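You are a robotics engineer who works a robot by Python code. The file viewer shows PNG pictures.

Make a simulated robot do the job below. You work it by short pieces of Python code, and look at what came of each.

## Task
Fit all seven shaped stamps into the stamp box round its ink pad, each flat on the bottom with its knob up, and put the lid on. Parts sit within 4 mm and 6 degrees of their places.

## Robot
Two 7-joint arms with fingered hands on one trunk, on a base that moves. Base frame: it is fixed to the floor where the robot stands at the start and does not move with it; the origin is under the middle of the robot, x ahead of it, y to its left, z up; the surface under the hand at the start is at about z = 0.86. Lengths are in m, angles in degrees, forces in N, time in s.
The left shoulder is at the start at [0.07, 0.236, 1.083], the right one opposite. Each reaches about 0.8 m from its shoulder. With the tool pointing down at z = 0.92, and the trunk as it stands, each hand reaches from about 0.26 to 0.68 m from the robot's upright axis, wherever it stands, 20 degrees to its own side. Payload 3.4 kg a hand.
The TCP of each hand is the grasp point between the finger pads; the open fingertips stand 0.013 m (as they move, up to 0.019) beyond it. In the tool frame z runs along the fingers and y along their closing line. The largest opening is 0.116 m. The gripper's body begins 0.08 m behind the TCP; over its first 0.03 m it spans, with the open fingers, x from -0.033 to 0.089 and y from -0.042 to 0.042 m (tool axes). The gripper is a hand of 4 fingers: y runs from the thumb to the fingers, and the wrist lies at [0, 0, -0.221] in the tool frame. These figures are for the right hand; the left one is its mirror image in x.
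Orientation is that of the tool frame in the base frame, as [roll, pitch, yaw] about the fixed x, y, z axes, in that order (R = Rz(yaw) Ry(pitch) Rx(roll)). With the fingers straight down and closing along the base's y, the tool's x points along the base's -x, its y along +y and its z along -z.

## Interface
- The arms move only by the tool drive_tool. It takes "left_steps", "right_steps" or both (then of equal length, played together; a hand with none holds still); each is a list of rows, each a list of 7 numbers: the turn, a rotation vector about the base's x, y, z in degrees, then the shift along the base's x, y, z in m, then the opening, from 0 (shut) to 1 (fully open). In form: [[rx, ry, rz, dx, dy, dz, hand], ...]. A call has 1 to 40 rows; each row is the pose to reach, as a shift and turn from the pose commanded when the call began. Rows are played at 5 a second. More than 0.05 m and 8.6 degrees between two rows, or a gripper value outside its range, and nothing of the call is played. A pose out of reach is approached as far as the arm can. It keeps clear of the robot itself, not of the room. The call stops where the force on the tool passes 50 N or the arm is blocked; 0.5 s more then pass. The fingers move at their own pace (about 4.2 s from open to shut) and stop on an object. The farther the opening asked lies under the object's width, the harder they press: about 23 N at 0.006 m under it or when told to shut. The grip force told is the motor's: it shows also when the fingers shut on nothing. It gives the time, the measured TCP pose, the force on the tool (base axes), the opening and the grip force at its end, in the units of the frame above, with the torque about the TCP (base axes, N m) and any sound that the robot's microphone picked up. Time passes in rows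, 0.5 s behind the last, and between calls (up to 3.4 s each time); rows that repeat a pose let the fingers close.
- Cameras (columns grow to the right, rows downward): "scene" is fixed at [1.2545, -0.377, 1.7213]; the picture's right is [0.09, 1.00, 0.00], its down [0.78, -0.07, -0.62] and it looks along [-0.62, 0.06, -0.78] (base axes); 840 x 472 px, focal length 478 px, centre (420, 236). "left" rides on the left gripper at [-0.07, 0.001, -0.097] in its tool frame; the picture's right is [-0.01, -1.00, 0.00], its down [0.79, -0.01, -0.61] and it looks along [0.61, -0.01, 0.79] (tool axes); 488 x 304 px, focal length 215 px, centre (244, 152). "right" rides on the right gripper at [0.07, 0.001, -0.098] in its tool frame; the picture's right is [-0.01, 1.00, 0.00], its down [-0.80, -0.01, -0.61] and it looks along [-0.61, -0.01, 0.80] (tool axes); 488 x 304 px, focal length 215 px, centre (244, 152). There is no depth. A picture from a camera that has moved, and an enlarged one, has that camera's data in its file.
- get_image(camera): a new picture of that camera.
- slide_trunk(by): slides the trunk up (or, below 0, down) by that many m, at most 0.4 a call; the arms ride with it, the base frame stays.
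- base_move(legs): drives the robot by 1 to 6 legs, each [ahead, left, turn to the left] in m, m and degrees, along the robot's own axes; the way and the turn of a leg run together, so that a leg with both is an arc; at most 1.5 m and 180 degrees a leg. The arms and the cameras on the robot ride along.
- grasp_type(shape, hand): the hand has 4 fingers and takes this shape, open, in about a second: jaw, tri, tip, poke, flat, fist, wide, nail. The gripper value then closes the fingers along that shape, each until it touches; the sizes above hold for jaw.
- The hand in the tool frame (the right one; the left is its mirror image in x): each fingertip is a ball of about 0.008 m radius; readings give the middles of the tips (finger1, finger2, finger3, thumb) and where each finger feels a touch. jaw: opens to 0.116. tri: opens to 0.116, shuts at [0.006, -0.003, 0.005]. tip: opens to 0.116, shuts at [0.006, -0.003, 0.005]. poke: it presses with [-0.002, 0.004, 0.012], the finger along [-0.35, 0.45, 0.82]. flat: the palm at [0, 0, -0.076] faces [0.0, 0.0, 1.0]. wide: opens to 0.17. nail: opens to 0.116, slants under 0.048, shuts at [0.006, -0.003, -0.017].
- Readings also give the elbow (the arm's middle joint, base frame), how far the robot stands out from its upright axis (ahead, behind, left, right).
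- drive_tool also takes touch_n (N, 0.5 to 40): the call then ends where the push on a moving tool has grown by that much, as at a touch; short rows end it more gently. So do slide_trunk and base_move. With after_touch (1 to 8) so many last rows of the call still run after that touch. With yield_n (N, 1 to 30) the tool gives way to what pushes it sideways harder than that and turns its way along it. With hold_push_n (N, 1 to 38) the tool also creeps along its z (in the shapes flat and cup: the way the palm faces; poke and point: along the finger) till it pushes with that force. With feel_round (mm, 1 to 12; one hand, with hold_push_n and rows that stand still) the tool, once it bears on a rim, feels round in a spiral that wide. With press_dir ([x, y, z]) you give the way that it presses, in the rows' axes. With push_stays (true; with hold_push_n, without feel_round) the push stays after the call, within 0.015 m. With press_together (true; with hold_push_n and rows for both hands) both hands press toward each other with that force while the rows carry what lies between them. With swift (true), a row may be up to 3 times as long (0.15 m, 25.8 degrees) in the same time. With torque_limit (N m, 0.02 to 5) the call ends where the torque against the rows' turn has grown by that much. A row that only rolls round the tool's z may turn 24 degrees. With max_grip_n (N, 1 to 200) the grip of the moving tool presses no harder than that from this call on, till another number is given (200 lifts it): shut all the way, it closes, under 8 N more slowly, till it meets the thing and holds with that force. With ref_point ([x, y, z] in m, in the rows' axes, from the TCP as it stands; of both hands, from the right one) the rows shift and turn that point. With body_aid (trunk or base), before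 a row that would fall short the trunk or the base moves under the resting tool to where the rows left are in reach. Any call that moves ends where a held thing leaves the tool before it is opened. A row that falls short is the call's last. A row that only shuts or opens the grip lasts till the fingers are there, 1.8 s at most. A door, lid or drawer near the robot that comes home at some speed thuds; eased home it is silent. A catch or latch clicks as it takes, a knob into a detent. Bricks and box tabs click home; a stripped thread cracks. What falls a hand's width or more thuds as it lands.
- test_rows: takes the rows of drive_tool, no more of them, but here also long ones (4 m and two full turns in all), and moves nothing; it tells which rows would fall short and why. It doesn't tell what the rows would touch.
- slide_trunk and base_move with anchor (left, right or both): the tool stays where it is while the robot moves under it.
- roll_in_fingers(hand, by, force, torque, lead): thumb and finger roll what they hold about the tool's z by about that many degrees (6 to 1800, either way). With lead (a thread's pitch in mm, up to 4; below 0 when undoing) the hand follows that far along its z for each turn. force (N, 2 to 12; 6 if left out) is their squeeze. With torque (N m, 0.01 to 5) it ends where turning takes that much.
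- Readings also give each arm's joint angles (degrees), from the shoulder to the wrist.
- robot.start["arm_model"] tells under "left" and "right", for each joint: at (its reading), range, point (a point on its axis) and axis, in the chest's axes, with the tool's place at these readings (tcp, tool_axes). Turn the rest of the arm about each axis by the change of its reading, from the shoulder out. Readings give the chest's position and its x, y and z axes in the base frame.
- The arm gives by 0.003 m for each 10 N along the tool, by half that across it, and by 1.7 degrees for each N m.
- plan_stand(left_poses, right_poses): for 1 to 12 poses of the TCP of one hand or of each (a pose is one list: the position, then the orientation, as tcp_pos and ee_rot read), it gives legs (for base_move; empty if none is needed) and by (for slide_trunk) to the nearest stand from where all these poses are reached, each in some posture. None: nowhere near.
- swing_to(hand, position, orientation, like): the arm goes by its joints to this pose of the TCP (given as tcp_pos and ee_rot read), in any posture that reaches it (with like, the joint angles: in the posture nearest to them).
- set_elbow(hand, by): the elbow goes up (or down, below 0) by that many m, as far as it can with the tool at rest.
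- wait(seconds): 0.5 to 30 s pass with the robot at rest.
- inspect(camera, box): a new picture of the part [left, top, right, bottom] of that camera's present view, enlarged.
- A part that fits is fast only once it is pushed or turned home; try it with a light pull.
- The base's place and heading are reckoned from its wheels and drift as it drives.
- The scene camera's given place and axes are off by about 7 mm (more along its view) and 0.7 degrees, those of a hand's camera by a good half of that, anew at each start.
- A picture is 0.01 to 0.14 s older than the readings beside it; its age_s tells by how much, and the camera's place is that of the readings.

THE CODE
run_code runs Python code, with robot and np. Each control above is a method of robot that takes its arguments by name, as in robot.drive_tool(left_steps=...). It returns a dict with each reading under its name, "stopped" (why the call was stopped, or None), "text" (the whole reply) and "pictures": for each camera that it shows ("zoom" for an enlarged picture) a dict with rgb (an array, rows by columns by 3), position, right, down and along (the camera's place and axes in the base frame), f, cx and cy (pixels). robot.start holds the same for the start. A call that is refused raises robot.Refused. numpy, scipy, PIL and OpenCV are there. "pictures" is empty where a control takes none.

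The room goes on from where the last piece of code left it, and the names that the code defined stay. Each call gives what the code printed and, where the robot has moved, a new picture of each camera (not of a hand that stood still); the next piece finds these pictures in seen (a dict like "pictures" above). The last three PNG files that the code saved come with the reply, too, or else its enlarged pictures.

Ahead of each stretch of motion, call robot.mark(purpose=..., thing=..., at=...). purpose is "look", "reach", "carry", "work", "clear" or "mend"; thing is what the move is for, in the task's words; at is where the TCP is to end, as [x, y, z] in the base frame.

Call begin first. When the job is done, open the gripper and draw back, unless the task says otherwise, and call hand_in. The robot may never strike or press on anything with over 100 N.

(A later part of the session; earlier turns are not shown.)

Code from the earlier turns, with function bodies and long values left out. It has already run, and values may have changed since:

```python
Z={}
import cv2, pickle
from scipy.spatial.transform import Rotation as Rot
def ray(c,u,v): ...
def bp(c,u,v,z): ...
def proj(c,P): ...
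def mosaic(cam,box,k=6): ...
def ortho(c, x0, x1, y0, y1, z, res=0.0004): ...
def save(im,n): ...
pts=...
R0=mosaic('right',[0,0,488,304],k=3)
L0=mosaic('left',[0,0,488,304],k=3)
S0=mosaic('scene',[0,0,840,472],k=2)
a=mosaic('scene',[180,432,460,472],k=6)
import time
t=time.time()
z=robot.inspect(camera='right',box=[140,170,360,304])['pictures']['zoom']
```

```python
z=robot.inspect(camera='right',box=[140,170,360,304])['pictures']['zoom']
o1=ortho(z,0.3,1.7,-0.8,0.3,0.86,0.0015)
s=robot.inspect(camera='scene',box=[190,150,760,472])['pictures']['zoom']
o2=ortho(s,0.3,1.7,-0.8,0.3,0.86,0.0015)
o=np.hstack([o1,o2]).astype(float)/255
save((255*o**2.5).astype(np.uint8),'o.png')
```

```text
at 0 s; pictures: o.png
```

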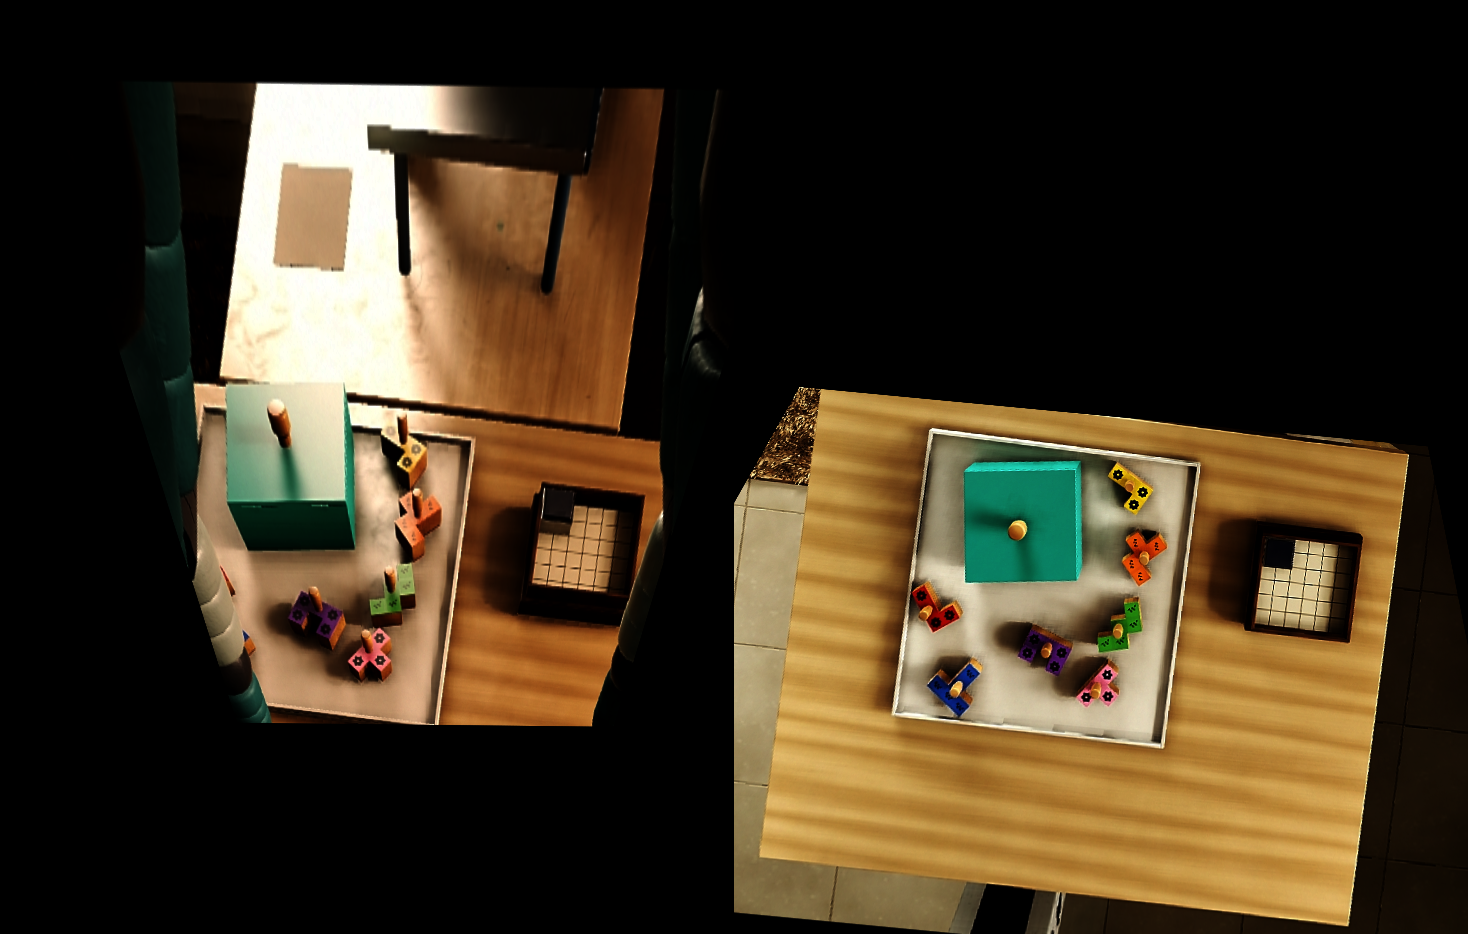

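```python
def o2w(p): return np.array([0.95-p[1]*0.0005,0.08-p[0]*0.0005])
cellsw=dict(
 red=[o2w(p) for p in [(161,305),(140,265),(182,344),(222,322)]],
 orange=[o2w(p) for p in [(792,146),(767,110),(829,121),(755,172),(781,208)]],
 green=[o2w(p) for p in [(717,353),(761,347),(756,303),(722,397),(678,403)]],
 purple=[o2w(p) for p in [(511,413),(471,393),(450,433),(551,433),(531,473)]],
 pink=[o2w(p) for p in [(654,530),(684,497),(623,563),(686,561)]],
 blue=[o2w(p) for p in [(250,526),(282,494),(220,558),(188,528),(252,591)]],
 yellow=[bp(Z['b'],*p,0.88)[:2] for p in [(407,357.5),(454,384),(360.5,331),(385,287)]])
def R2(a): a=np.radians(a); return np.array([[np.cos(a),-np.sin(a)],[np.sin(a),np.cos(a)]])
SH={};P0={}
for n,c in cellsw.items():
    c=np.array(c); d=c[1]-c[0]; a=np.degrees(np.arctan2(d[1],d[0]))
    loc=(c-c[0])@R2(a)/0.0222
    SH[n]=[tuple(int(x) for x in np.round(l)) for l in loc]; P0[n]=np.array([*c[0],a])
    print(n,P0[n].round(3),SH[n],np.abs(loc-np.round(loc)).max().round(2))
# box grid: i along +u (far), j along +v (left); pad at i,j in 4,5
free={(i,j) for i in range(6) for j in range(6)}-{(4,4),(4,5),(5,4),(5,5)}
def rotc(c,k):
    for _ in range(k): c=(-c[1],c[0])
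    return c
sols=[]
def solve(fr,left,cur):
    if not left: sols.append(dict(cur)); return
    t=min(fr)
    for n in left:
        for k in range(4):
            cs=[rotc(c,k) for c in SH[n]]; m=min(cs); o=(t[0]-m[0],t[1]-m[1])
            s={(c[0]+o[0],c[1]+o[1]) for c in cs}
            if s<=fr:
                cur[n]=(o,k); solve(fr-s,[x for x in left if x!=n],cur); del cur[n]
solve(free,list(SH),{})
wrap=lambda a:(a+180)%360-180
L=dict(red='r',orange='o',green='g',purple='u',pink='p',blue='b',yellow='y')
for s in sols:
    g=[['#']*6 for _ in range(6)]
    for n,(o,k) in s.items():
        for c in SH[n]:
            c2=rotc(c,k); g[5-o[0]-c2[0]][5-o[1]-c2[1]]=L[n].upper() if c==(0,0) else L[n]
    print('\n'.join(' '.join(r) for r in g)); print({n:(o,round(wrap(-6.5+90*k-P0[n][2]))) for n,(o,k) in s.items()})
```

```text
red [ 7.9800e-01 -1.0000e-03  2.7699e+01] [(0, 0), (1, 0), (-1, 0), (-1, -1)] 0.04
orange [ 0.877 -0.316 34.778] [(0, 0), (1, 0), (0, -1), (0, 1), (-1, 1)] 0.02
green [  0.774  -0.278 -82.235] [(0, 0), (1, 0), (1, 1), (0, -1), (-1, -1)] 0.02
purple [ 0.743 -0.176 63.435] [(0, 0), (1, 0), (1, 1), (-1, 0), (-1, 1)] 0.03
pink [  0.685  -0.247 -42.274] [(0, 0), (1, 0), (-1, 0), (0, -1)] 0.03
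blue [  0.687  -0.045 -45.   ] [(0, 0), (1, 0), (-1, 0), (-1, 1), (-1, -1)] 0.07
yellow [ 0.982 -0.296 54.875] [(0, 0), (1, 0), (-1, 0), (-1, 1)] 0.01
# # r R r b
# # r b B b
y Y y g g b
u u y o G g
U o O o p g
u u o p P p
{'pink': ((0, 1), 126), 'orange': ((1, 3), 139), 'purple': ((1, 5), 110), 'green': ((2, 1), 76), 'yellow': ((3, 4), 29), 'blue': ((4, 1), 128), 'red': ((5, 2), -124)}
at 0 s; pictures: none, as the robot has not moved
```

```python
from scipy.optimize import least_squares
from scipy.ndimage import map_coordinates, gaussian_filter1d
def outline(cells):
    cs=set(cells); E={}
    for (i,j) in cs:
        if (i,j-1) not in cs: E[(i-.5,j-.5)]=(i+.5,j-.5)
        if (i+1,j) not in cs: E[(i+.5,j-.5)]=(i+.5,j+.5)
        if (i,j+1) not in cs: E[(i+.5,j+.5)]=(i-.5,j+.5)
        if (i-1,j) not in cs: E[(i-.5,j+.5)]=(i-.5,j-.5)
    s=min(E); pl=[s]
    while E[pl[-1]]!=s: pl.append(E[pl[-1]])
    pl=np.array(pl); V=[];N=[]
    for k in range(len(pl)):
        a=pl[k]-pl[k-1]; b=pl[(k+1)%len(pl)]-pl[k]
        if abs(a@b)<.5: V.append(pl[k]); N.append(np.array([-a[1],a[0]])+np.array([-b[1],b[0]]))
    return np.array(V),np.array(N)
OUT={n:outline(SH[n]) for n in SH}
def poly(n,p,e): V,N=OUT[n]; return V*p+N*e
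def samp(n,p,e,per=8):
    V,_=OUT[n]; Q=poly(n,p,e); P=[];Nn=[]
    for k in range(len(Q)):
        a,b=Q[k],Q[(k+1)%len(Q)]; m=int(round(np.linalg.norm(V[k]-V[(k+1)%len(V)])))*per
        d=(b-a)/np.linalg.norm(b-a)
        for t in (np.arange(1,m))/m: P.append([*(a+t*(b-a)),0]); Nn.append([d[1],-d[0],0])
    return np.array(P),np.array(Nn)
def Rz(a): return Rot.from_euler('z',a,degrees=True).as_matrix()
def lab(c):
    if 'lab' not in c: c['lab']=cv2.GaussianBlur(cv2.cvtColor(c['rgb'].astype(np.float32)/255,cv2.COLOR_RGB2Lab),(0,0),0.8)
    return c['lab']
def imnorm(c,P,T,O=None):
    uv=proj(c,P); t=proj(c,P+T*1e-4)-uv; t/=np.linalg.norm(t,axis=1)[:,None]
    n=np.stack([t[:,1],-t[:,0]],1)
    if O is not None:
        s=np.sign(((proj(c,P+O*1e-4)-uv)*n).sum(1)); n=n*s[:,None]
    return uv,n
def profiles(c,uv,n,rng,wid=2):
    I=lab(c); s=np.arange(-rng,rng+.01,.25); t=np.stack([-n[:,1],n[:,0]],1); acc=0
    for w in range(-wid,wid+1):
        q=uv[:,None,:]+n[:,None,:]*s[None,:,None]+t[:,None,:]*w-0.5
        acc=acc+np.stack([map_coordinates(I[...,k],[q[...,1],q[...,0]],order=1,mode='nearest') for k in range(3)],-1)
    return s,acc/(2*wid+1)
def findedge(c,uv,n,rng,w=(0.5,1,1)):
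    s,pr=profiles(c,uv,n,rng+3)
    g=np.linalg.norm(gaussian_filter1d(pr*np.array(w),2,axis=1,order=1),axis=2)*4
    g2=g*(np.abs(s)<=rng)*np.exp(-0.5*(s/rng/1.2)**2)
    k=g2.argmax(1); ar=np.arange(len(k))
    H,W=c['rgb'].shape[:2]
    ok=(uv[:,0]>3)&(uv[:,0]<W-3)&(uv[:,1]>3)&(uv[:,1]<H-3)
    return uv+n*s[k][:,None], g[ar,k]*ok, pr[ar,np.maximum(k-12,0)]
def draw(im,c,P,col=(255,0,0),closed=True,off=(0,0),sc=1):
    q=((proj(c,P)-np.array(off))*sc-0.5)*16
    cv2.polylines(im,[q.round().astype(np.int32)],closed,col,1,cv2.LINE_AA,4)
def zoomat(cam,c0,P,k=6):
    W,H={'scene':(840,472)}.get(cam,(488,304)); u,v=proj(c0,P); w,h=W/k,H/k
    l=min(max(u-w/2,0),W-w); t=min(max(v-h/2,0),H-h)
    return dict(robot.inspect(camera=cam,box=[float(l),float(t),float(l+w),float(t+h)])['pictures']['zoom'])
SC=robot.start['pictures']['scene']
ZS={n:zoomat('scene',SC,[*P0[n][:2],0.88]) for n in SH}
tiles=[]
FS={}
for n in SH:
    c=ZS[n]; x=np.array([*P0[n],0.0222,0.0004])
    def model(x):
        P,N=samp(n,x[3],x[4]); R=Rz(x[2]); return P@R.T+[x[0],x[1],0.88],N@R.T
    for rng in (6,4,2.5):
        P,N=model(x); uv,nn=imnorm(c,P,np.cross([0,0,1],N),N); q,g,_=findedge(c,uv,nn,rng)
        r=least_squares(lambda x:((proj(c,model(x)[0])-q)*nn).sum(1)*(g>2),x,loss='cauchy',f_scale=0.5,x_scale=[1e-3,1e-3,1,1e-3,1e-3]); x=r.x
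    FS[n]=x; print(n,x.round(5),np.median(np.abs(r.fun)).round(2))
    u,v=proj(c,[x[0],x[1],0.88]).astype(int); im=cv2.resize(c['rgb'][v-150:v+150,u-150:u+150],None,fx=1.5,fy=1.5,interpolation=cv2.INTER_CUBIC)
    Q=np.c_[poly(n,x[3],x[4]),np.zeros(len(OUT[n][0]))]@Rz(x[2]).T+[x[0],x[1],0.88]
    draw(im,c,Q,(0,255,255),off=(u-150,v-150),sc=1.5); draw(im,c,Q-[0,0,0.016],(0,0,255),off=(u-150,v-150),sc=1.5); tiles.append(im)
tiles.append(tiles[0]*0)
save(np.vstack([np.hstack(tiles[:4]),np.hstack(tiles[4:])]),'t.png')
RV0=mosaic('right',[145,155,350,275],k=6); save(RV0['rgb'][::-1,::-1],'r.png')
ZB=zoomat('scene',SC,[0.83,-0.555,0.875],k=5.5); save(cv2.resize(ZB['rgb'],None,fx=2,fy=2,interpolation=cv2.INTER_CUBIC),'b.png')
```

```text
red [ 7.981200e-01 -4.800000e-04  2.871677e+01  2.228000e-02  2.300000e-04] 0.21
orange [ 8.773900e-01 -3.163000e-01  3.498102e+01  2.233000e-02  5.100000e-04] 0.03
green [ 7.717800e-01 -2.785800e-01 -8.285791e+01  2.241000e-02  4.400000e-04] 0.23
purple [ 7.443000e-01 -1.752600e-01  6.344111e+01  2.227000e-02  3.000000e-04] 0.24
pink [ 6.856300e-01 -2.467100e-01 -4.318747e+01  2.252000e-02  3.700000e-04] 0.23
blue [ 6.871100e-01 -4.449000e-02 -4.419386e+01  2.229000e-02  2.500000e-04] 0.32
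yellow [ 9.82120e-01 -2.95730e-01  5.45967e+01  2.22700e-02  3.10000e-04] 0.13
at 0 s; pictures: t.png, r.png, b.png
```

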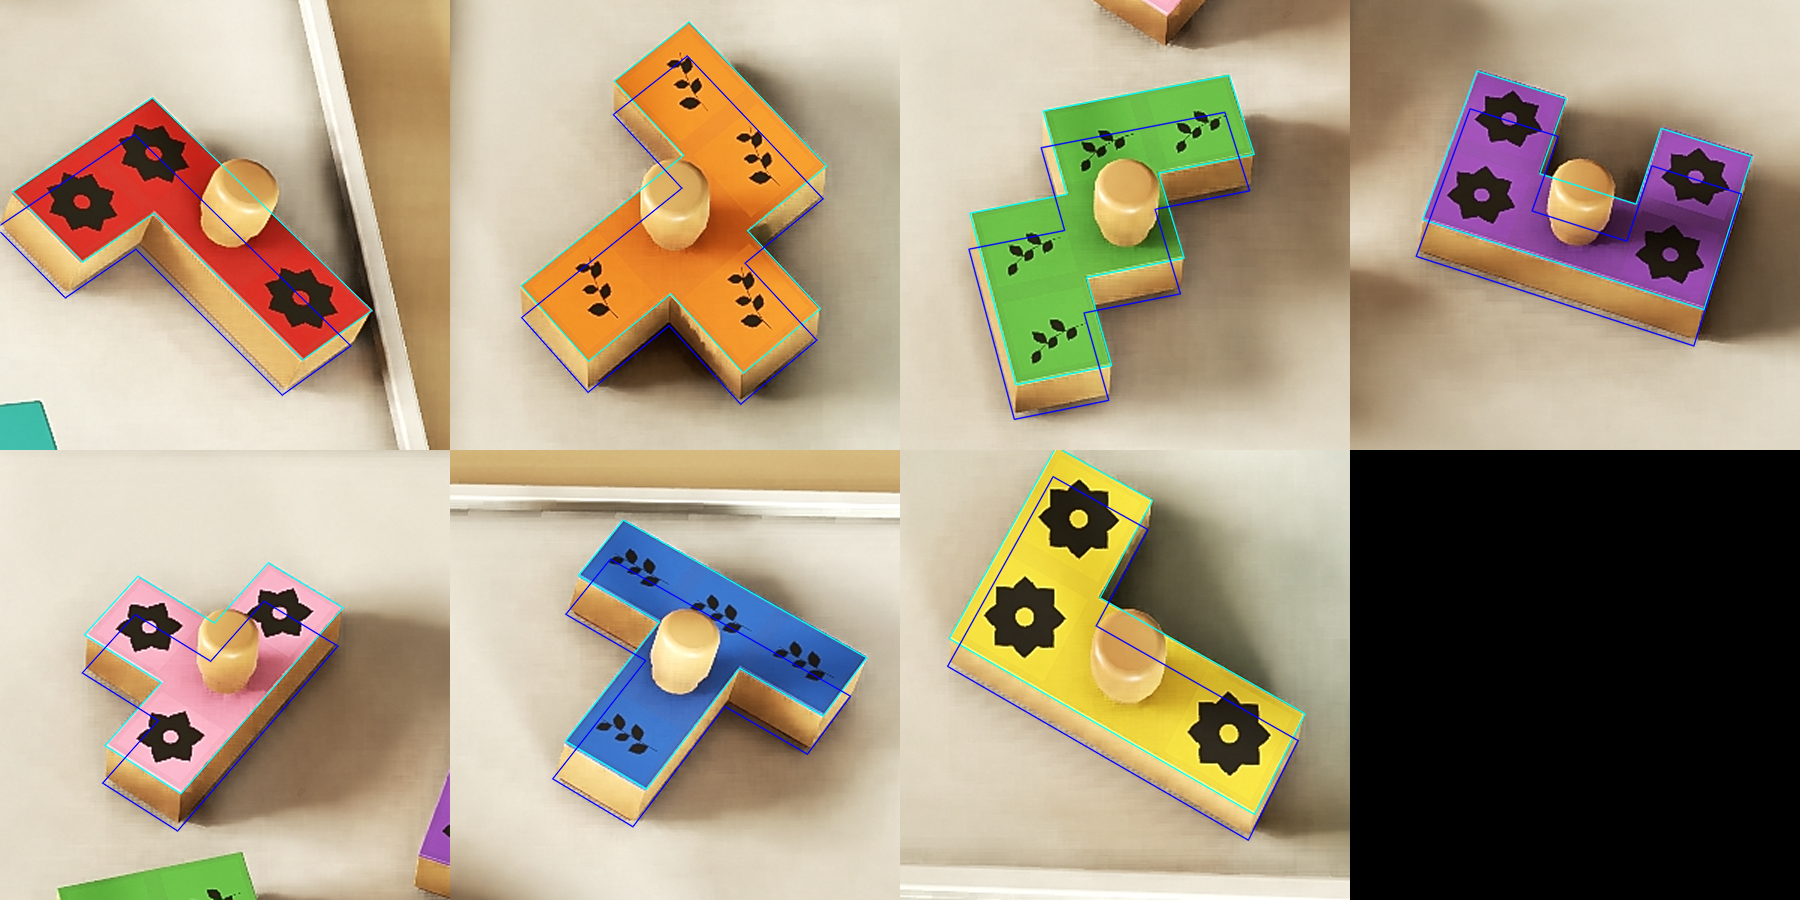

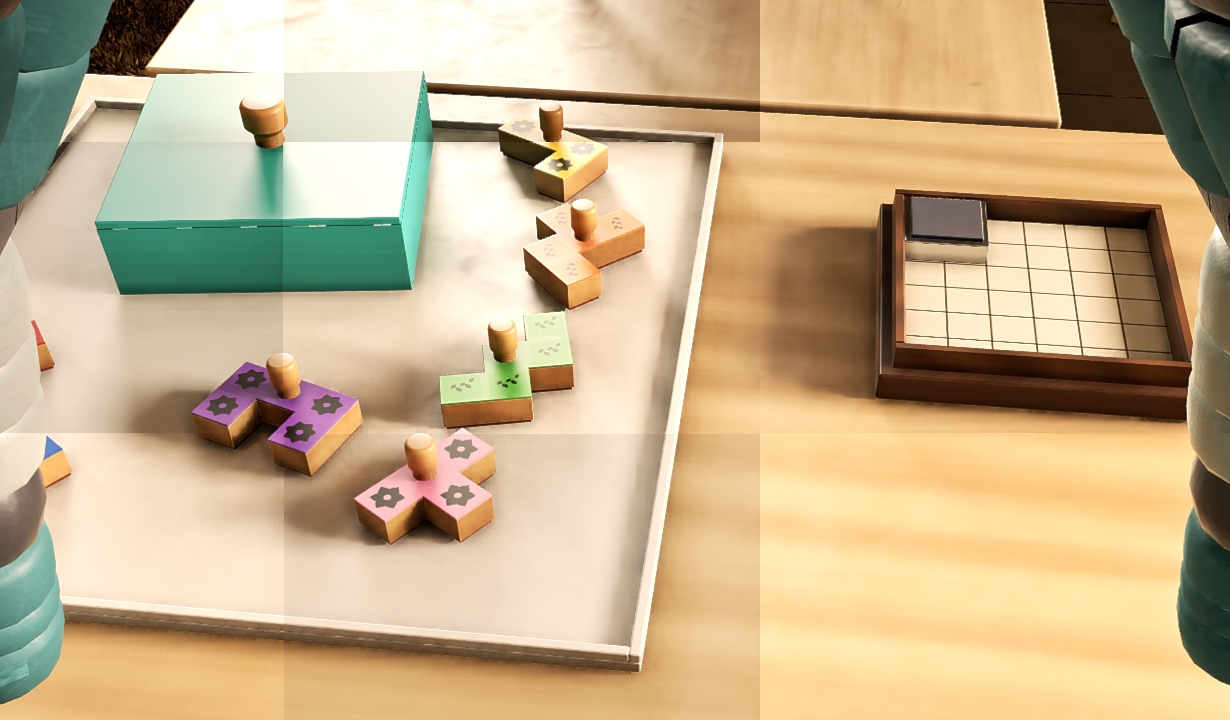

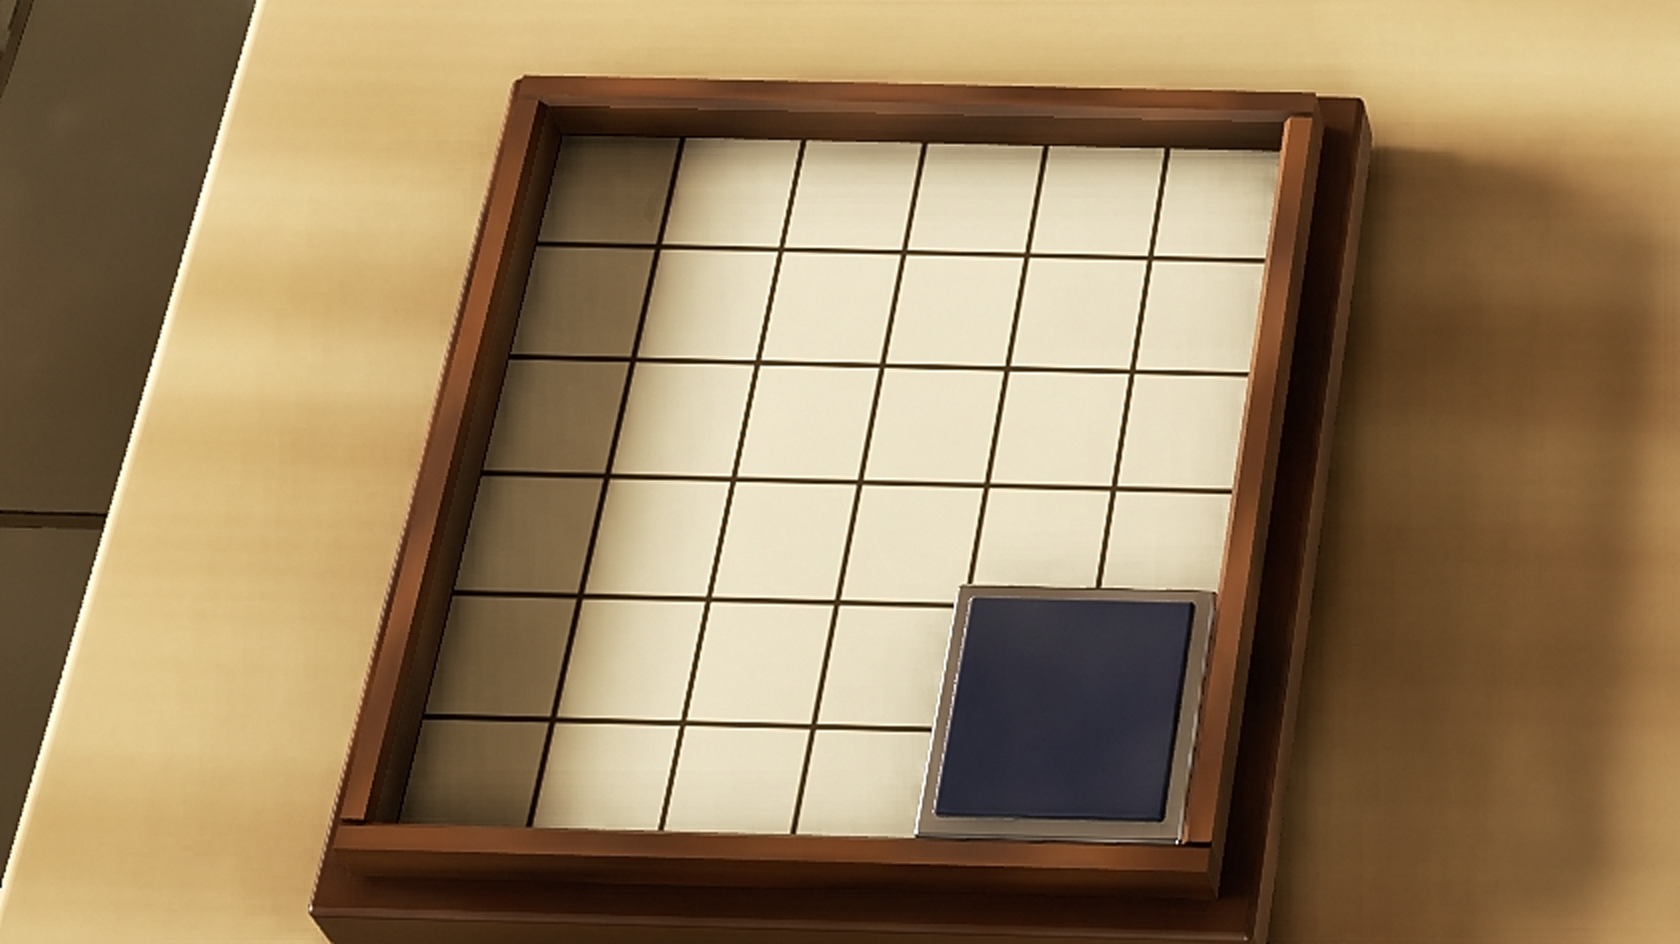

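```python
AM=robot.start['arm_model']['right']
A_at=np.array(AM['at']);A_pt=np.array(AM['point']);A_ax=np.array(AM['axis']);A_rg=np.array(AM['range'])
A_ax/=np.linalg.norm(A_ax,axis=1)[:,None]
def fk(q):
    R=np.eye(3);t=np.zeros(3);pts_=[]
    for k in range(7):
        pts_.append(R@A_pt[k]+t)
        Rk=cv2.Rodrigues(A_ax[k]*np.radians(q[k]-A_at[k]))[0]
        t=t+R@(A_pt[k]-Rk@A_pt[k]); R=R@Rk
    return R@np.array(AM['tcp'])+t, R@np.array(AM['tool_axes']).T, np.array(pts_)
for q4 in [2,10,20,30,40,50,60,90,144]:
    q=A_at.copy();q[3]=q4; p,R,J=fk(q); print(q4,np.linalg.norm(J[5]-J[1]).round(4))
# triangulate knob tops from scene + right camera
def tri(obs):
    A=np.zeros((3,3));b=np.zeros(3)
    for c,u,v in obs:
        d=ray(c,u,v);d/=np.linalg.norm(d);M=np.eye(3)-np.outer(d,d);A+=M;b+=M@np.array(c['position'])
    return np.linalg.solve(A,b)
H,W=RV0['rgb'].shape[:2]
for a,b in [((460,449),(286,166)),((387,497),(350,94)),((458,495),(274,102))]:
    print(tri([(RV0,W-a[0],H-a[1]),(Z['a'],*b)]),bp(RV0,W-a[0],H-a[1],0.88),bp(Z['a'],*b,0.88))
# island's near edge from both hand cameras
print([bp(R0,*p,0.86).round(4) for p in [(250,126),(900,208),(1460,277)]])
print([bp(L0,*p,0.86).round(4) for p in [(339,263),(607,298),(1070,357),(1460,407)]])
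save(cv2.resize(robot.inspect(camera='left',box=[190,90,300,165])['pictures']['zoom']['rgb'],None,fx=2,fy=2),'l.png')
# reach sideways, tested from here in robot's own axes
s=robot.start; p0=np.array(s['right_tcp_pos'])
for d in [0.76,0.78,0.79,0.80,0.81,0.82]:
    r=robot.test_rows(right_steps=[[0,0,-60,*(np.array([0.07,-d,0.89])-p0).tolist(),1]]); print(d,r['text'])
```

```text
2 0.5778
10 0.5797
20 0.5782
30 0.5722
40 0.5619
50 0.5473
60 0.5286
90 0.4491
144 0.2347
[ 0.70865884 -0.26881908  0.88990703] [ 0.71967403 -0.27206409  0.88      ] [ 0.70145324 -0.26231242  0.88      ]
[ 0.67696333 -0.23874577  0.89014178] [ 0.68725648 -0.24159417  0.88      ] [ 0.66881505 -0.23147005  0.88      ]
[ 0.67768857 -0.26991171  0.89017549] [ 0.68822811 -0.27347286  0.88      ] [ 0.66985188 -0.26304514  0.88      ]
[array([ 0.3204, -0.6312,  0.86  ]), array([ 0.3706, -0.2453,  0.86  ]), array([0.4192, 0.137 , 0.86  ])]
[array([0.4373, 0.2374, 0.86  ]), array([0.4165, 0.0782, 0.86  ]), array([ 0.3782, -0.2242,  0.86  ]), array([ 0.3417, -0.5097,  0.86  ])]
0.76 every row is in reach
right fingertips at the last pose, as now bent (base frame): [[0.116, -0.709, 0.886], [0.135, -0.742, 0.886], [0.021, -0.808, 0.886], [0.002, -0.775, 0.886]]
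0.78 every row is in reach
right fingertips at the last pose, as now bent (base frame): [[0.116, -0.729, 0.886], [0.135, -0.762, 0.886], [0.021, -0.828, 0.886], [0.002, -0.795, 0.886]]
0.79 every row is in reach
right fingertips at the last pose, as now bent (base frame): [[0.116, -0.739, 0.886], [0.135, -0.772, 0.886], [0.021, -0.838, 0.886], [0.002, -0.805, 0.886]]
0.8 every row is in reach
right fingertips at the last pose, as now bent (base frame): [[0.116, -0.749, 0.886], [0.135, -0.782, 0.886], [0.021, -0.848, 0.886], [0.002, -0.815, 0.886]]
0.81 every row is in reach
right fingertips at the last pose, as now bent (base frame): [[0.116, -0.759, 0.886], [0.135, -0.792, 0.886], [0.021, -0.858, 0.886], [0.002, -0.825, 0.886]]
0.82 right hand would fall short: row 1 (row 1: the arm is stretched; short by 0.003 m and 0.0 degrees; no clear posture reaches the last pose from here; it does with the base -0.071 m ahead and -0.071 to the left; it does with the tool turned by [-13.0, -8.0, 0.0] degrees about the base axes; with body_aid the robot looks for a place from which the rows are in reach)
right fingertips at the last pose, as now bent (base frame): [[0.116, -0.769, 0.886], [0.135, -0.802, 0.886], [0.021, -0.868, 0.886], [0.002, -0.835, 0.886]]
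at 0 s; pictures: scene, l.png
```

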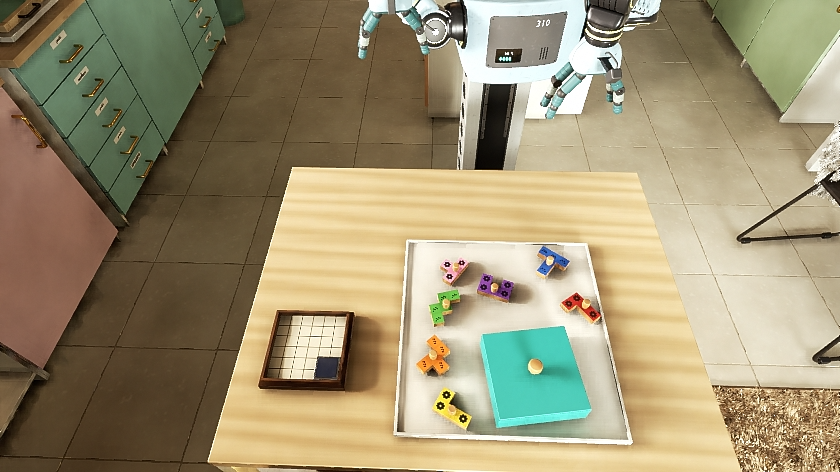

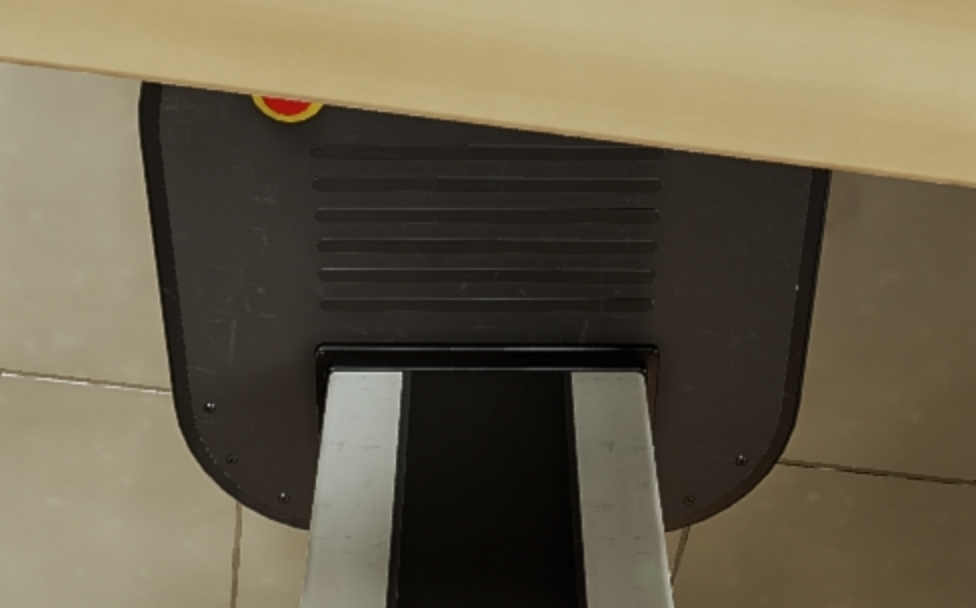

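```python
def camR(c):
    R=np.array([c['right'],c['down'],c['along']]).T; U,_,Vt=np.linalg.svd(R); return U@Vt
def rv(v): return cv2.Rodrigues(np.radians(np.asarray(v,float)))[0]
def corr(c,d):
    R=camR(c); o=dict(c); o['position']=np.array(c['position'])+R@d[:3]; R=R@rv(d[3:6])
    o['right'],o['down'],o['along']=R.T; return o
def findridge(c,uv,n,rng,wpx):
    s,pr=profiles(c,uv,n,rng+3*wpx+2)
    g=gaussian_filter1d(pr[...,0],max(4*wpx*0.6,3),axis=1,order=2)*max(4*wpx*0.6,3)**2
    k=(g*(np.abs(s)<=rng)).argmax(1); ar=np.arange(len(k)); H,W=c['rgb'].shape[:2]
    ok=(uv[:,0]>3)&(uv[:,0]<W-3)&(uv[:,1]>3)&(uv[:,1]<H-3)
    m=int(4*(1.5*wpx+1.5)); a=pr[ar,np.clip(k-m,0,len(s)-1)]; b=pr[ar,np.clip(k+m,0,len(s)-1)]
    ok&=(np.linalg.norm(a-b,axis=1)<10)&(np.abs(a[:,1])<9)&(a[:,2]>0)&(a[:,2]<32)
    return uv+n*s[k][:,None], g[ar,k]*ok
def gridsamp(per=5):
    P=[];T=[]
    for k in range(-2,3):
        for m in range(-3,3):
            if k>=1 and m>=1: continue
            for t in np.arange(1,per)/per:
                P+= [[k,m+t,0],[m+t,k,0]]; T+=[[0,1,0],[1,0,0]]
    return np.array(P,float),np.array(T,float)
GP,GT=gridsamp()
SMP={n:(samp(n,1,0)[0],samp(n,1,0.01)[0]-samp(n,1,0)[0],samp(n,1,0)[1]) for n in SH}
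def smodel(n,pose,z,p,e):
    A,B,N=SMP[n]; R=Rz(pose[2]); N=N@R.T
    return (A*p+B*e*100)@R.T+[pose[0],pose[1],z],np.cross([0,0,1],N),N
def gmodel(b,p): R=Rz(b[2]); return GP*p@R.T+[b[0],b[1],b[3]],GT@R.T
def fit_stamp_2d(c,n,x0,z,p=0.022,e=0.0004,rngs=(8,4,2.5),w=(0.5,1,1)):
    x=np.array(x0[:3],float); lab(c)
    for rng in rngs:
        P,T,N=smodel(n,x,z,p,e); uv,nn=imnorm(c,P,T,N); q,g,ins=findedge(c,uv,nn,rng,w); ok=g>1.5
        r=least_squares(lambda x:((proj(c,smodel(n,x,z,p,e)[0])-q)*nn).sum(1)[ok],x,loss='cauchy',f_scale=rng/4,x_scale=[1e-3,1e-3,1]); x=r.x
    return x,(q,nn,ok),np.median(np.abs(r.fun))
def fit_grid_2d(c,b0,p=0.022,rngs=(10,5,3)):
    x=np.array([*b0[:3],p],float); lab(c); wpx=0.0008*c['f']/np.linalg.norm(np.array(c['position'])-[b0[0],b0[1],b0[3]])
    for rng in rngs:
        P,T=gmodel([*x[:3],b0[3]],x[3]); uv,nn=imnorm(c,P,T); q,g=findridge(c,uv,nn,rng,wpx); ok=g>2
        r=least_squares(lambda x:((proj(c,gmodel([*x[:3],b0[3]],x[3])[0])-q)*nn).sum(1)[ok],x,loss='cauchy',f_scale=rng/4,x_scale=[1e-3,1e-3,1,1e-3]); x=r.x
    return x,(q,nn,ok),np.median(np.abs(r.fun)),ok.sum()
OBS=[]
b=bp(ZB,430,241.5,0.875); x,o,m,k=fit_grid_2d(ZB,[b[0],b[1],-6.7,0.875]); print('box scene',x,m,k); OBS.append(('scene',ZB,'box',o)); B0=x
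b=bp(RV0,W-1031,H-293,0.875); x,o,m,k=fit_grid_2d(RV0,[b[0],b[1],-7.3,0.875]); print('box hand',x,m,k); OBS.append(('h0',RV0,'box',o))
for n in SH:
    x,o,m=fit_stamp_2d(ZS[n],n,FS[n],0.88,p=0.0223,rngs=(3,2)); OBS.append(('scene',ZS[n],n,o))
for n,(px,cell) in dict(pink=((460,449),(1,0)),purple=((251,380),(1,0)),green=((548,350),(1,0)),orange=((620,222),(0,-1)),yellow=((561,164),(-1,1))).items():
    b=bp(RV0,W-px[0],H-px[1],0.888)[:2]-R2(FS[n][2]-.6)@np.array(cell)*0.022
    x,o,m=fit_stamp_2d(RV0,n,[*b,FS[n][2]-.6],0.888,rngs=(4,3,2)); print(n,x.round(4),(x-FS[n][:3]).round(4),m); OBS.append(('h0',RV0,n,o))
NAMES=list(SH)
def BA(OBS,X0,prior,verbose=True):
    keys=list(X0); sz=[len(X0[k]) for k in keys]; ix=np.cumsum([0]+sz)
    un=lambda v:{k:v[ix[i]:ix[i+1]] for i,k in enumerate(keys)}
    def res(v,parts=False):
        X=un(v); out=[]
        for view,c,n,(q,nn,ok) in OBS:
            cc=corr(c,X['scene']) if view=='scene' else corr(corr(c,X['hand']),X[view])
            P=gmodel(X['box'],X['dim'][0])[0] if n=='box' else smodel(n,X[n],X['dim'][2],*X['dim'][:2])[0]
            r=((proj(cc,P)-q)*nn).sum(1)[ok]/0.5
            out.append(r if parts else np.sign(r)*np.sqrt(np.log1p(r*r))*0.5)
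        if parts: return out
        for k,(m,s) in prior.items(): out.append((X[k]-m)/s)
        return np.concatenate(out)
    r=least_squares(res,np.concatenate([X0[k] for k in keys]),x_scale='jac')
    X=un(r.x); sd=un(np.sqrt(np.diag(np.linalg.pinv(r.jac.T@r.jac,rcond=1e-20))))
    if verbose:
        for k in keys: print(k,X[k].round(5),'+-',sd[k].round(4))
        print([(o[0],o[2],len(p),round(float(np.median(np.abs(p)))*.5,2)) for o,p in zip(OBS,res(r.x,True))])
    return X
np.set_printoptions(suppress=True,linewidth=170)
X0=dict(scene=np.zeros(6),hand=np.zeros(6),h0=np.zeros(6),box=np.array([*B0[:3],0.875]),dim=np.array([0.022,0.0004,0.888]),**{n:FS[n][:3].copy() for n in SH})
PR=dict(scene=(0,np.array([.005,.005,.01,.5,.5,.5])),hand=(0,np.array([.003,.003,.005,.3,.3,.3])),h0=(0,np.array([.0007]*3+[.08]*3)))
X=BA(OBS,X0,PR)
```

```text
box scene [ 0.83232071 -0.55145729 -7.00491247  0.02220301] 0.18203019137710263 182
box hand [ 0.84796543 -0.56452559 -7.25008358  0.02247498] 0.11255633205862749 171
pink [  0.6935  -0.2596 -43.3909] [ 0.0079 -0.0129 -0.2035] 0.23871835051564835
purple [ 0.7515 -0.1895 63.301 ] [ 0.0072 -0.0142 -0.1402] 0.18443872894603247
green [  0.7781  -0.2907 -82.8204] [ 0.0063 -0.0121  0.0375] 0.28663210365788533
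orange [ 0.8831 -0.3277 34.6249] [ 0.0057 -0.0114 -0.3561] 0.0512040652556194
yellow [ 0.9865 -0.3074 54.4949] [ 0.0044 -0.0116 -0.1018] 0.22822115876092194
scene [-0.00059  0.0006   0.00088 -0.26515 -0.48806  0.33174] +- [0.0038 0.0042 0.0082 0.0942 0.1387 0.1745]
hand [ 0.00018  0.00009 -0.00053  0.20433  0.07674  0.03953] +- [0.0028 0.003  0.004  0.086  0.1462 0.1765]
h0 [ 0.00001  0.      -0.00001  0.01453  0.00546  0.00281] +- [0.0007 0.0007 0.0007 0.0773 0.0778 0.0781]
box [ 0.8376  -0.56043 -7.20162  0.87872] +- [0.0045 0.0034 0.2159 0.0044]
dim [0.02205 0.00034 0.88452] +- [0.0002 0.     0.0044]
red [ 0.80676 -0.01525 28.59555] +- [0.0045 0.004  0.2742]
orange [ 0.88374 -0.32673 34.91319] +- [0.0047 0.003  0.2439]
green [  0.77934  -0.28943 -82.95292] +- [0.0041 0.0029 0.2393]
purple [ 0.75277 -0.18745 63.30949] +- [0.004  0.0031 0.2566]
pink [  0.69455  -0.25805 -43.34903] +- [0.0037 0.0029 0.2592]
blue [  0.69737  -0.05891 -44.28636] +- [0.0039 0.0037 0.2589]
yellow [ 0.98731 -0.30615 54.56493] +- [0.0054 0.0032 0.2478]
[('scene', 'box', 182, 0.07), ('h0', 'box', 171, 0.08), ('scene', 'red', 70, 0.07), ('scene', 'orange', 85, 0.15), ('scene', 'green', 86, 0.16), ('scene', 'purple', 84, 0.13), ('scene', 'pink', 72, 0.19), ('scene', 'blue', 88, 0.15), ('scene', 'yellow', 74, 0.16), ('h0', 'pink', 69, 0.2), ('h0', 'purple', 86, 0.17), ('h0', 'green', 81, 0.22), ('h0', 'orange', 85, 0.31), ('h0', 'yellow', 70, 0.11)]
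at 0 s; pictures: none, as the robot has not moved
```

```python
SOL=sols[0]
def target(n,X):
    (i,j),k=SOL[n]; b=X['box']; xy=b[:2]+R2(b[2])@(np.array([i-2.5,j-2.5])*X['dim'][0])
    return np.array([*xy,b[2]+90*k])
cl=corr(Z['lid'],X['scene'])
for zt in (0.91,0.92):
    Q=np.array([bp(cl,*p,zt) for p in [(202,76),(526,42),(633,371),(270,414)]]); print(zt,Q.mean(0),np.linalg.norm(Q-np.roll(Q,1,0),axis=1),np.degrees(np.arctan2(*(Q[3]-Q[0])[1::-1])),Q[2:], [bp(cl,*p,0.869) for p in [(609,404),(261,444)]])
lidc=Q.mean(0)[:2]
eu=np.array([np.cos(np.radians(-7.3)),np.sin(np.radians(-7.3))]); ev=np.array([-eu[1],eu[0]])
cR=corr(R0,X['hand']); E=[bp(cR,*p,0.864)[:2] for p in [(250,126),(900,208),(1460,277)]]; O=E[0]; print(E)
cS=corr(S0,X['scene']); print([bp(cS,*p,0.864)[:2] for p in [(584,335),(1273,346)]])
jobs={n:(X[n][:2],target(n,X)[:2],wrap(target(n,X)[2]-X[n][2])) for n in SH}
jobs['lid']=(lidc,X['box'][:2],-8)
for u0 in (-0.255,-0.27):
  for vs in (0.16,0.2,0.24,0.28,0.32,0.36):
    S=O+eu*(u0+0.2346)+ev*vs; row=[]
    for n,(a,b,d) in jobs.items():
        best=None
        for tau in np.arange(0,46,1.):
            ps=np.radians(np.arange(-180,180,2.)); l=0.221*np.sin(np.radians(tau))
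            da=np.linalg.norm(a-l*np.c_[np.cos(ps),np.sin(ps)]-S,axis=1); db=np.linalg.norm(b-l*np.c_[np.cos(ps+np.radians(d)),np.sin(ps+np.radians(d))]-S,axis=1)
            m=np.maximum(da,db)
            if m.min()<=0.56: best=(int(tau),int(round(np.degrees(ps[m.argmin()])))); break
        row.append((n,best))
    print(u0,vs,row)
```

```text
0.91 [ 0.93631043 -0.15416893  0.91      ] [0.15656831 0.15646815 0.15619693 0.1568638 ] 0.5050170486987047 [[ 1.01314478 -0.07496127  0.91      ]
 [ 1.01585065 -0.23180174  0.91      ]] [array([ 1.01399042, -0.07470569,  0.869     ]), array([ 1.01603157, -0.23084225,  0.869     ])]
0.92 [ 0.94023581 -0.15692632  0.92      ] [0.15463593 0.15453701 0.15426914 0.15492778] 0.5050170486986916 [[ 1.01612186 -0.07869625  0.92      ]
 [ 1.01879434 -0.23360098  0.92      ]] [array([ 1.01399042, -0.07470569,  0.869     ]), array([ 1.01603157, -0.23084225,  0.869     ])]
[array([ 0.31802051, -0.62747808]), array([ 0.36770963, -0.24548108]), array([0.41600661, 0.13383855])]
[array([ 0.32205569, -0.63080325]), array([0.43353361, 0.24070879])]
-0.255 0.16 [('red', (29, 44)), ('orange', (6, 14)), ('green', (0, -180)), ('purple', (0, -180)), ('pink', (0, -180)), ('blue', (2, 160)), ('yellow', (36, 14)), ('lid', (38, 26))]
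-0.255 0.2 [('red', (20, 46)), ('orange', (3, 10)), ('green', (0, -180)), ('purple', (0, -180)), ('pink', (0, -180)), ('blue', (3, -144)), ('yellow', (32, 10)), ('lid', (31, 24))]
-0.255 0.24 [('red', (14, 62)), ('orange', (0, -180)), ('green', (0, -180)), ('purple', (0, -180)), ('pink', (0, -180)), ('blue', (5, -148)), ('yellow', (29, 6)), ('lid', (26, 20))]
-0.255 0.28 [('red', (12, 96)), ('orange', (0, -180)), ('green', (0, -180)), ('purple', (0, -180)), ('pink', (0, -180)), ('blue', (8, -152)), ('yellow', (26, 4)), ('lid', (21, 18))]
-0.255 0.32 [('red', (15, 100)), ('orange', (0, -180)), ('green', (1, -106)), ('purple', (0, -180)), ('pink', (0, -180)), ('blue', (12, -156)), ('yellow', (24, 0)), ('lid', (16, 14))]
-0.255 0.36 [('red', (19, 96)), ('orange', (0, -180)), ('green', (5, -110)), ('purple', (0, -180)), ('pink', (0, -180)), ('blue', (16, -160)), ('yellow', (23, -4)), ('lid', (13, 10))]
-0.27 0.16 [('red', (32, 50)), ('orange', (10, 14)), ('green', (0, -180)), ('purple', (0, -180)), ('pink', (0, -180)), ('blue', None), ('yellow', (41, 14)), ('lid', (42, 26))]
-0.27 0.2 [('red', (24, 54)), ('orange', (7, 10)), ('green', (0, -180)), ('purple', (0, -180)), ('pink', (0, -180)), ('blue', (7, -162)), ('yellow', (36, 10)), ('lid', (35, 22))]
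-0.27 0.24 [('red', (18, 68)), ('orange', (4, 6)), ('green', (0, -180)), ('purple', (0, -180)), ('pink', (0, -180)), ('blue', (9, -148)), ('yellow', (33, 6)), ('lid', (29, 20))]
-0.27 0.28 [('red', (16, 90)), ('orange', (2, 2)), ('green', (1, -102)), ('purple', (0, -180)), ('pink', (0, -180)), ('blue', (12, -152)), ('yellow', (30, 4)), ('lid', (24, 16))]
-0.27 0.32 [('red', (19, 100)), ('orange', (1, -2)), ('green', (4, -106)), ('purple', (0, -180)), ('pink', (0, -180)), ('blue', (15, -156)), ('yellow', (28, 0)), ('lid', (20, 14))]
-0.27 0.36 [('red', (23, 96)), ('orange', (0, -180)), ('green', (9, -110)), ('purple', (0, -180)), ('pink', (0, -180)), ('blue', (19, -158)), ('yellow', (27, -4)), ('lid', (17, 10))]
at 0 s; pictures: none, as the robot has not moved
```

```python
O=np.array([0.320,-0.629])
for p in [(0.86,-0.5),(0.86,-0.6),(0.87,-0.55),(0.86,-0.4),(0.88,-0.35),(0.90,-0.2),(0.88,-0.15),(0.85,-0.1),(0.92,-0.1),(0.93,0.0),(0.93,0.08),(0.86,-0.7),(0.84,-0.75)]:
    r=robot.plan_stand(right_poses=[[p[0],p[1],0.89,180,0,180],[0.45,p[1]*0.8,0.95,180,0,180]])
    if r['legs']:
        l=np.array(r['legs']).sum(0); print(p,l,((l[:2]-O)@eu).round(3),((l[:2]-O)@ev).round(3))
    else: print(p,r['legs'])
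print(O+eu*-0.26+ev*0.222)
```

```text
(0.86, -0.5) [ 0.225 -0.9   90.   ] -0.06 -0.281
(0.86, -0.6) [ 0.225 -0.9   90.   ] -0.06 -0.281
(0.87, -0.55) [ 0.225 -0.9   90.   ] -0.06 -0.281
(0.86, -0.4) None
(0.88, -0.35) None
(0.9, -0.2) [0.6   0.525 0.   ] 0.131 1.18
(0.88, -0.15) [0.6   0.525 0.   ] 0.131 1.18
(0.85, -0.1) [0.525 0.525 0.   ] 0.057 1.171
(0.92, -0.1) [0.6   0.525 0.   ] 0.131 1.18
(0.93, 0.0) [0.525 0.525 0.   ] 0.057 1.171
(0.93, 0.08) [0.45  0.525 0.   ] -0.018 1.161
(0.86, -0.7) [ 0.225 -0.9   60.   ] -0.06 -0.281
(0.84, -0.75) [ 0.225 -0.9   60.   ] -0.06 -0.281
[ 0.09031579 -0.37576264]
at 0 s; pictures: scene
```

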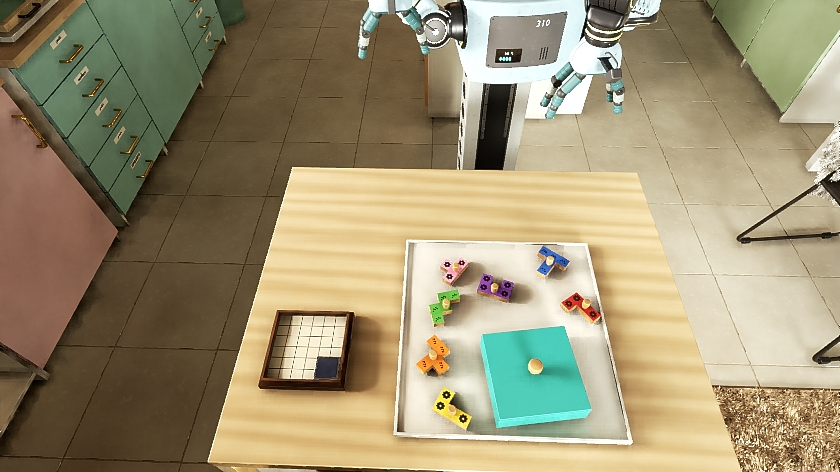

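```python
robot.mark(purpose='reach',thing='stamps',at=[0.48,-0.10,1.178])
r=robot.base_move(legs=[[-0.2476,-0.316,82.7]]); print(r['text']); LAST=r
c=robot.get_image(camera='right')['pictures']['right']; print({a:b for a,b in c.items() if a!='rgb'})
R1=mosaic('right',[0,0,488,304],k=3); save(R1['rgb'],'r.png')
```

```text
time: 4.0
left_tcp_pos: [0.0694, 0.1465, 1.1415]
left_ee_rot: [-179.9, -0.2, -95.6]
left_wrist_force: [-0.4, -0.1, 0.1]
left_moment: [0.0, -0.02, -0.02]
left_finger_gap: 0.1158
left_finger_force: 0.2
left_shape: jaw
left_fingertips: [[-0.0188, 0.0667, 0.0053], [0.0191, 0.066, 0.0047], [0.0185, -0.0657, 0.0054], [-0.0199, -0.0656, 0.0049]]
left_joint angles: [122.6, -9.2, -90.1, 28.4, -68.7, 115.2, -47.6]
left_elbow: [-0.1135, -0.0577, 1.224]
right_tcp_pos: [0.3991, -0.0793, 1.1793]
right_ee_rot: [179.8, -0.1, -95.6]
right_wrist_force: [0.1, -0.6, 0.5]
right_moment: [0.01, 0.02, -0.02]
right_finger_gap: 0.1161
right_finger_force: 0.0
right_shape: jaw
right_fingertips: [[0.0192, 0.0655, 0.0047], [-0.0192, 0.0657, 0.0047], [-0.0183, -0.0661, 0.0055], [0.0188, -0.0656, 0.0042]]
right_joint angles: [14.7, 136.4, 15.2, 98.9, -37.3, 107.9, 108.0]
right_elbow: [0.4404, -0.3629, 1.2862]
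trunk travel left (down, up): [-0.589, 0.351]
robot x, y, heading: [0.0176, -0.3656, 84.4]
stands out: [0.61, 0.263, 0.296, 0.494]
chest position: [0.0212, -0.3626, 1.0826]
chest axes: [[0.0982, 0.9952, -0.0027], [-0.9952, 0.0982, 0.0007], [0.001, 0.0026, 1.0]]
cut short: leg 1
{'position': array([ 0.3928, -0.148 ,  1.2759]), 'right': array([-0.9943,  0.106 ,  0.0013]), 'down': array([0.0851, 0.7912, 0.6056]), 'along': array([ 0.0632,  0.6023, -0.7958]), 'f': 214.6, 'cx': 244.0, 'cy': 152.0, 'age_s': 0.089}
at 4 s; pictures: scene, right, left, r.png
```

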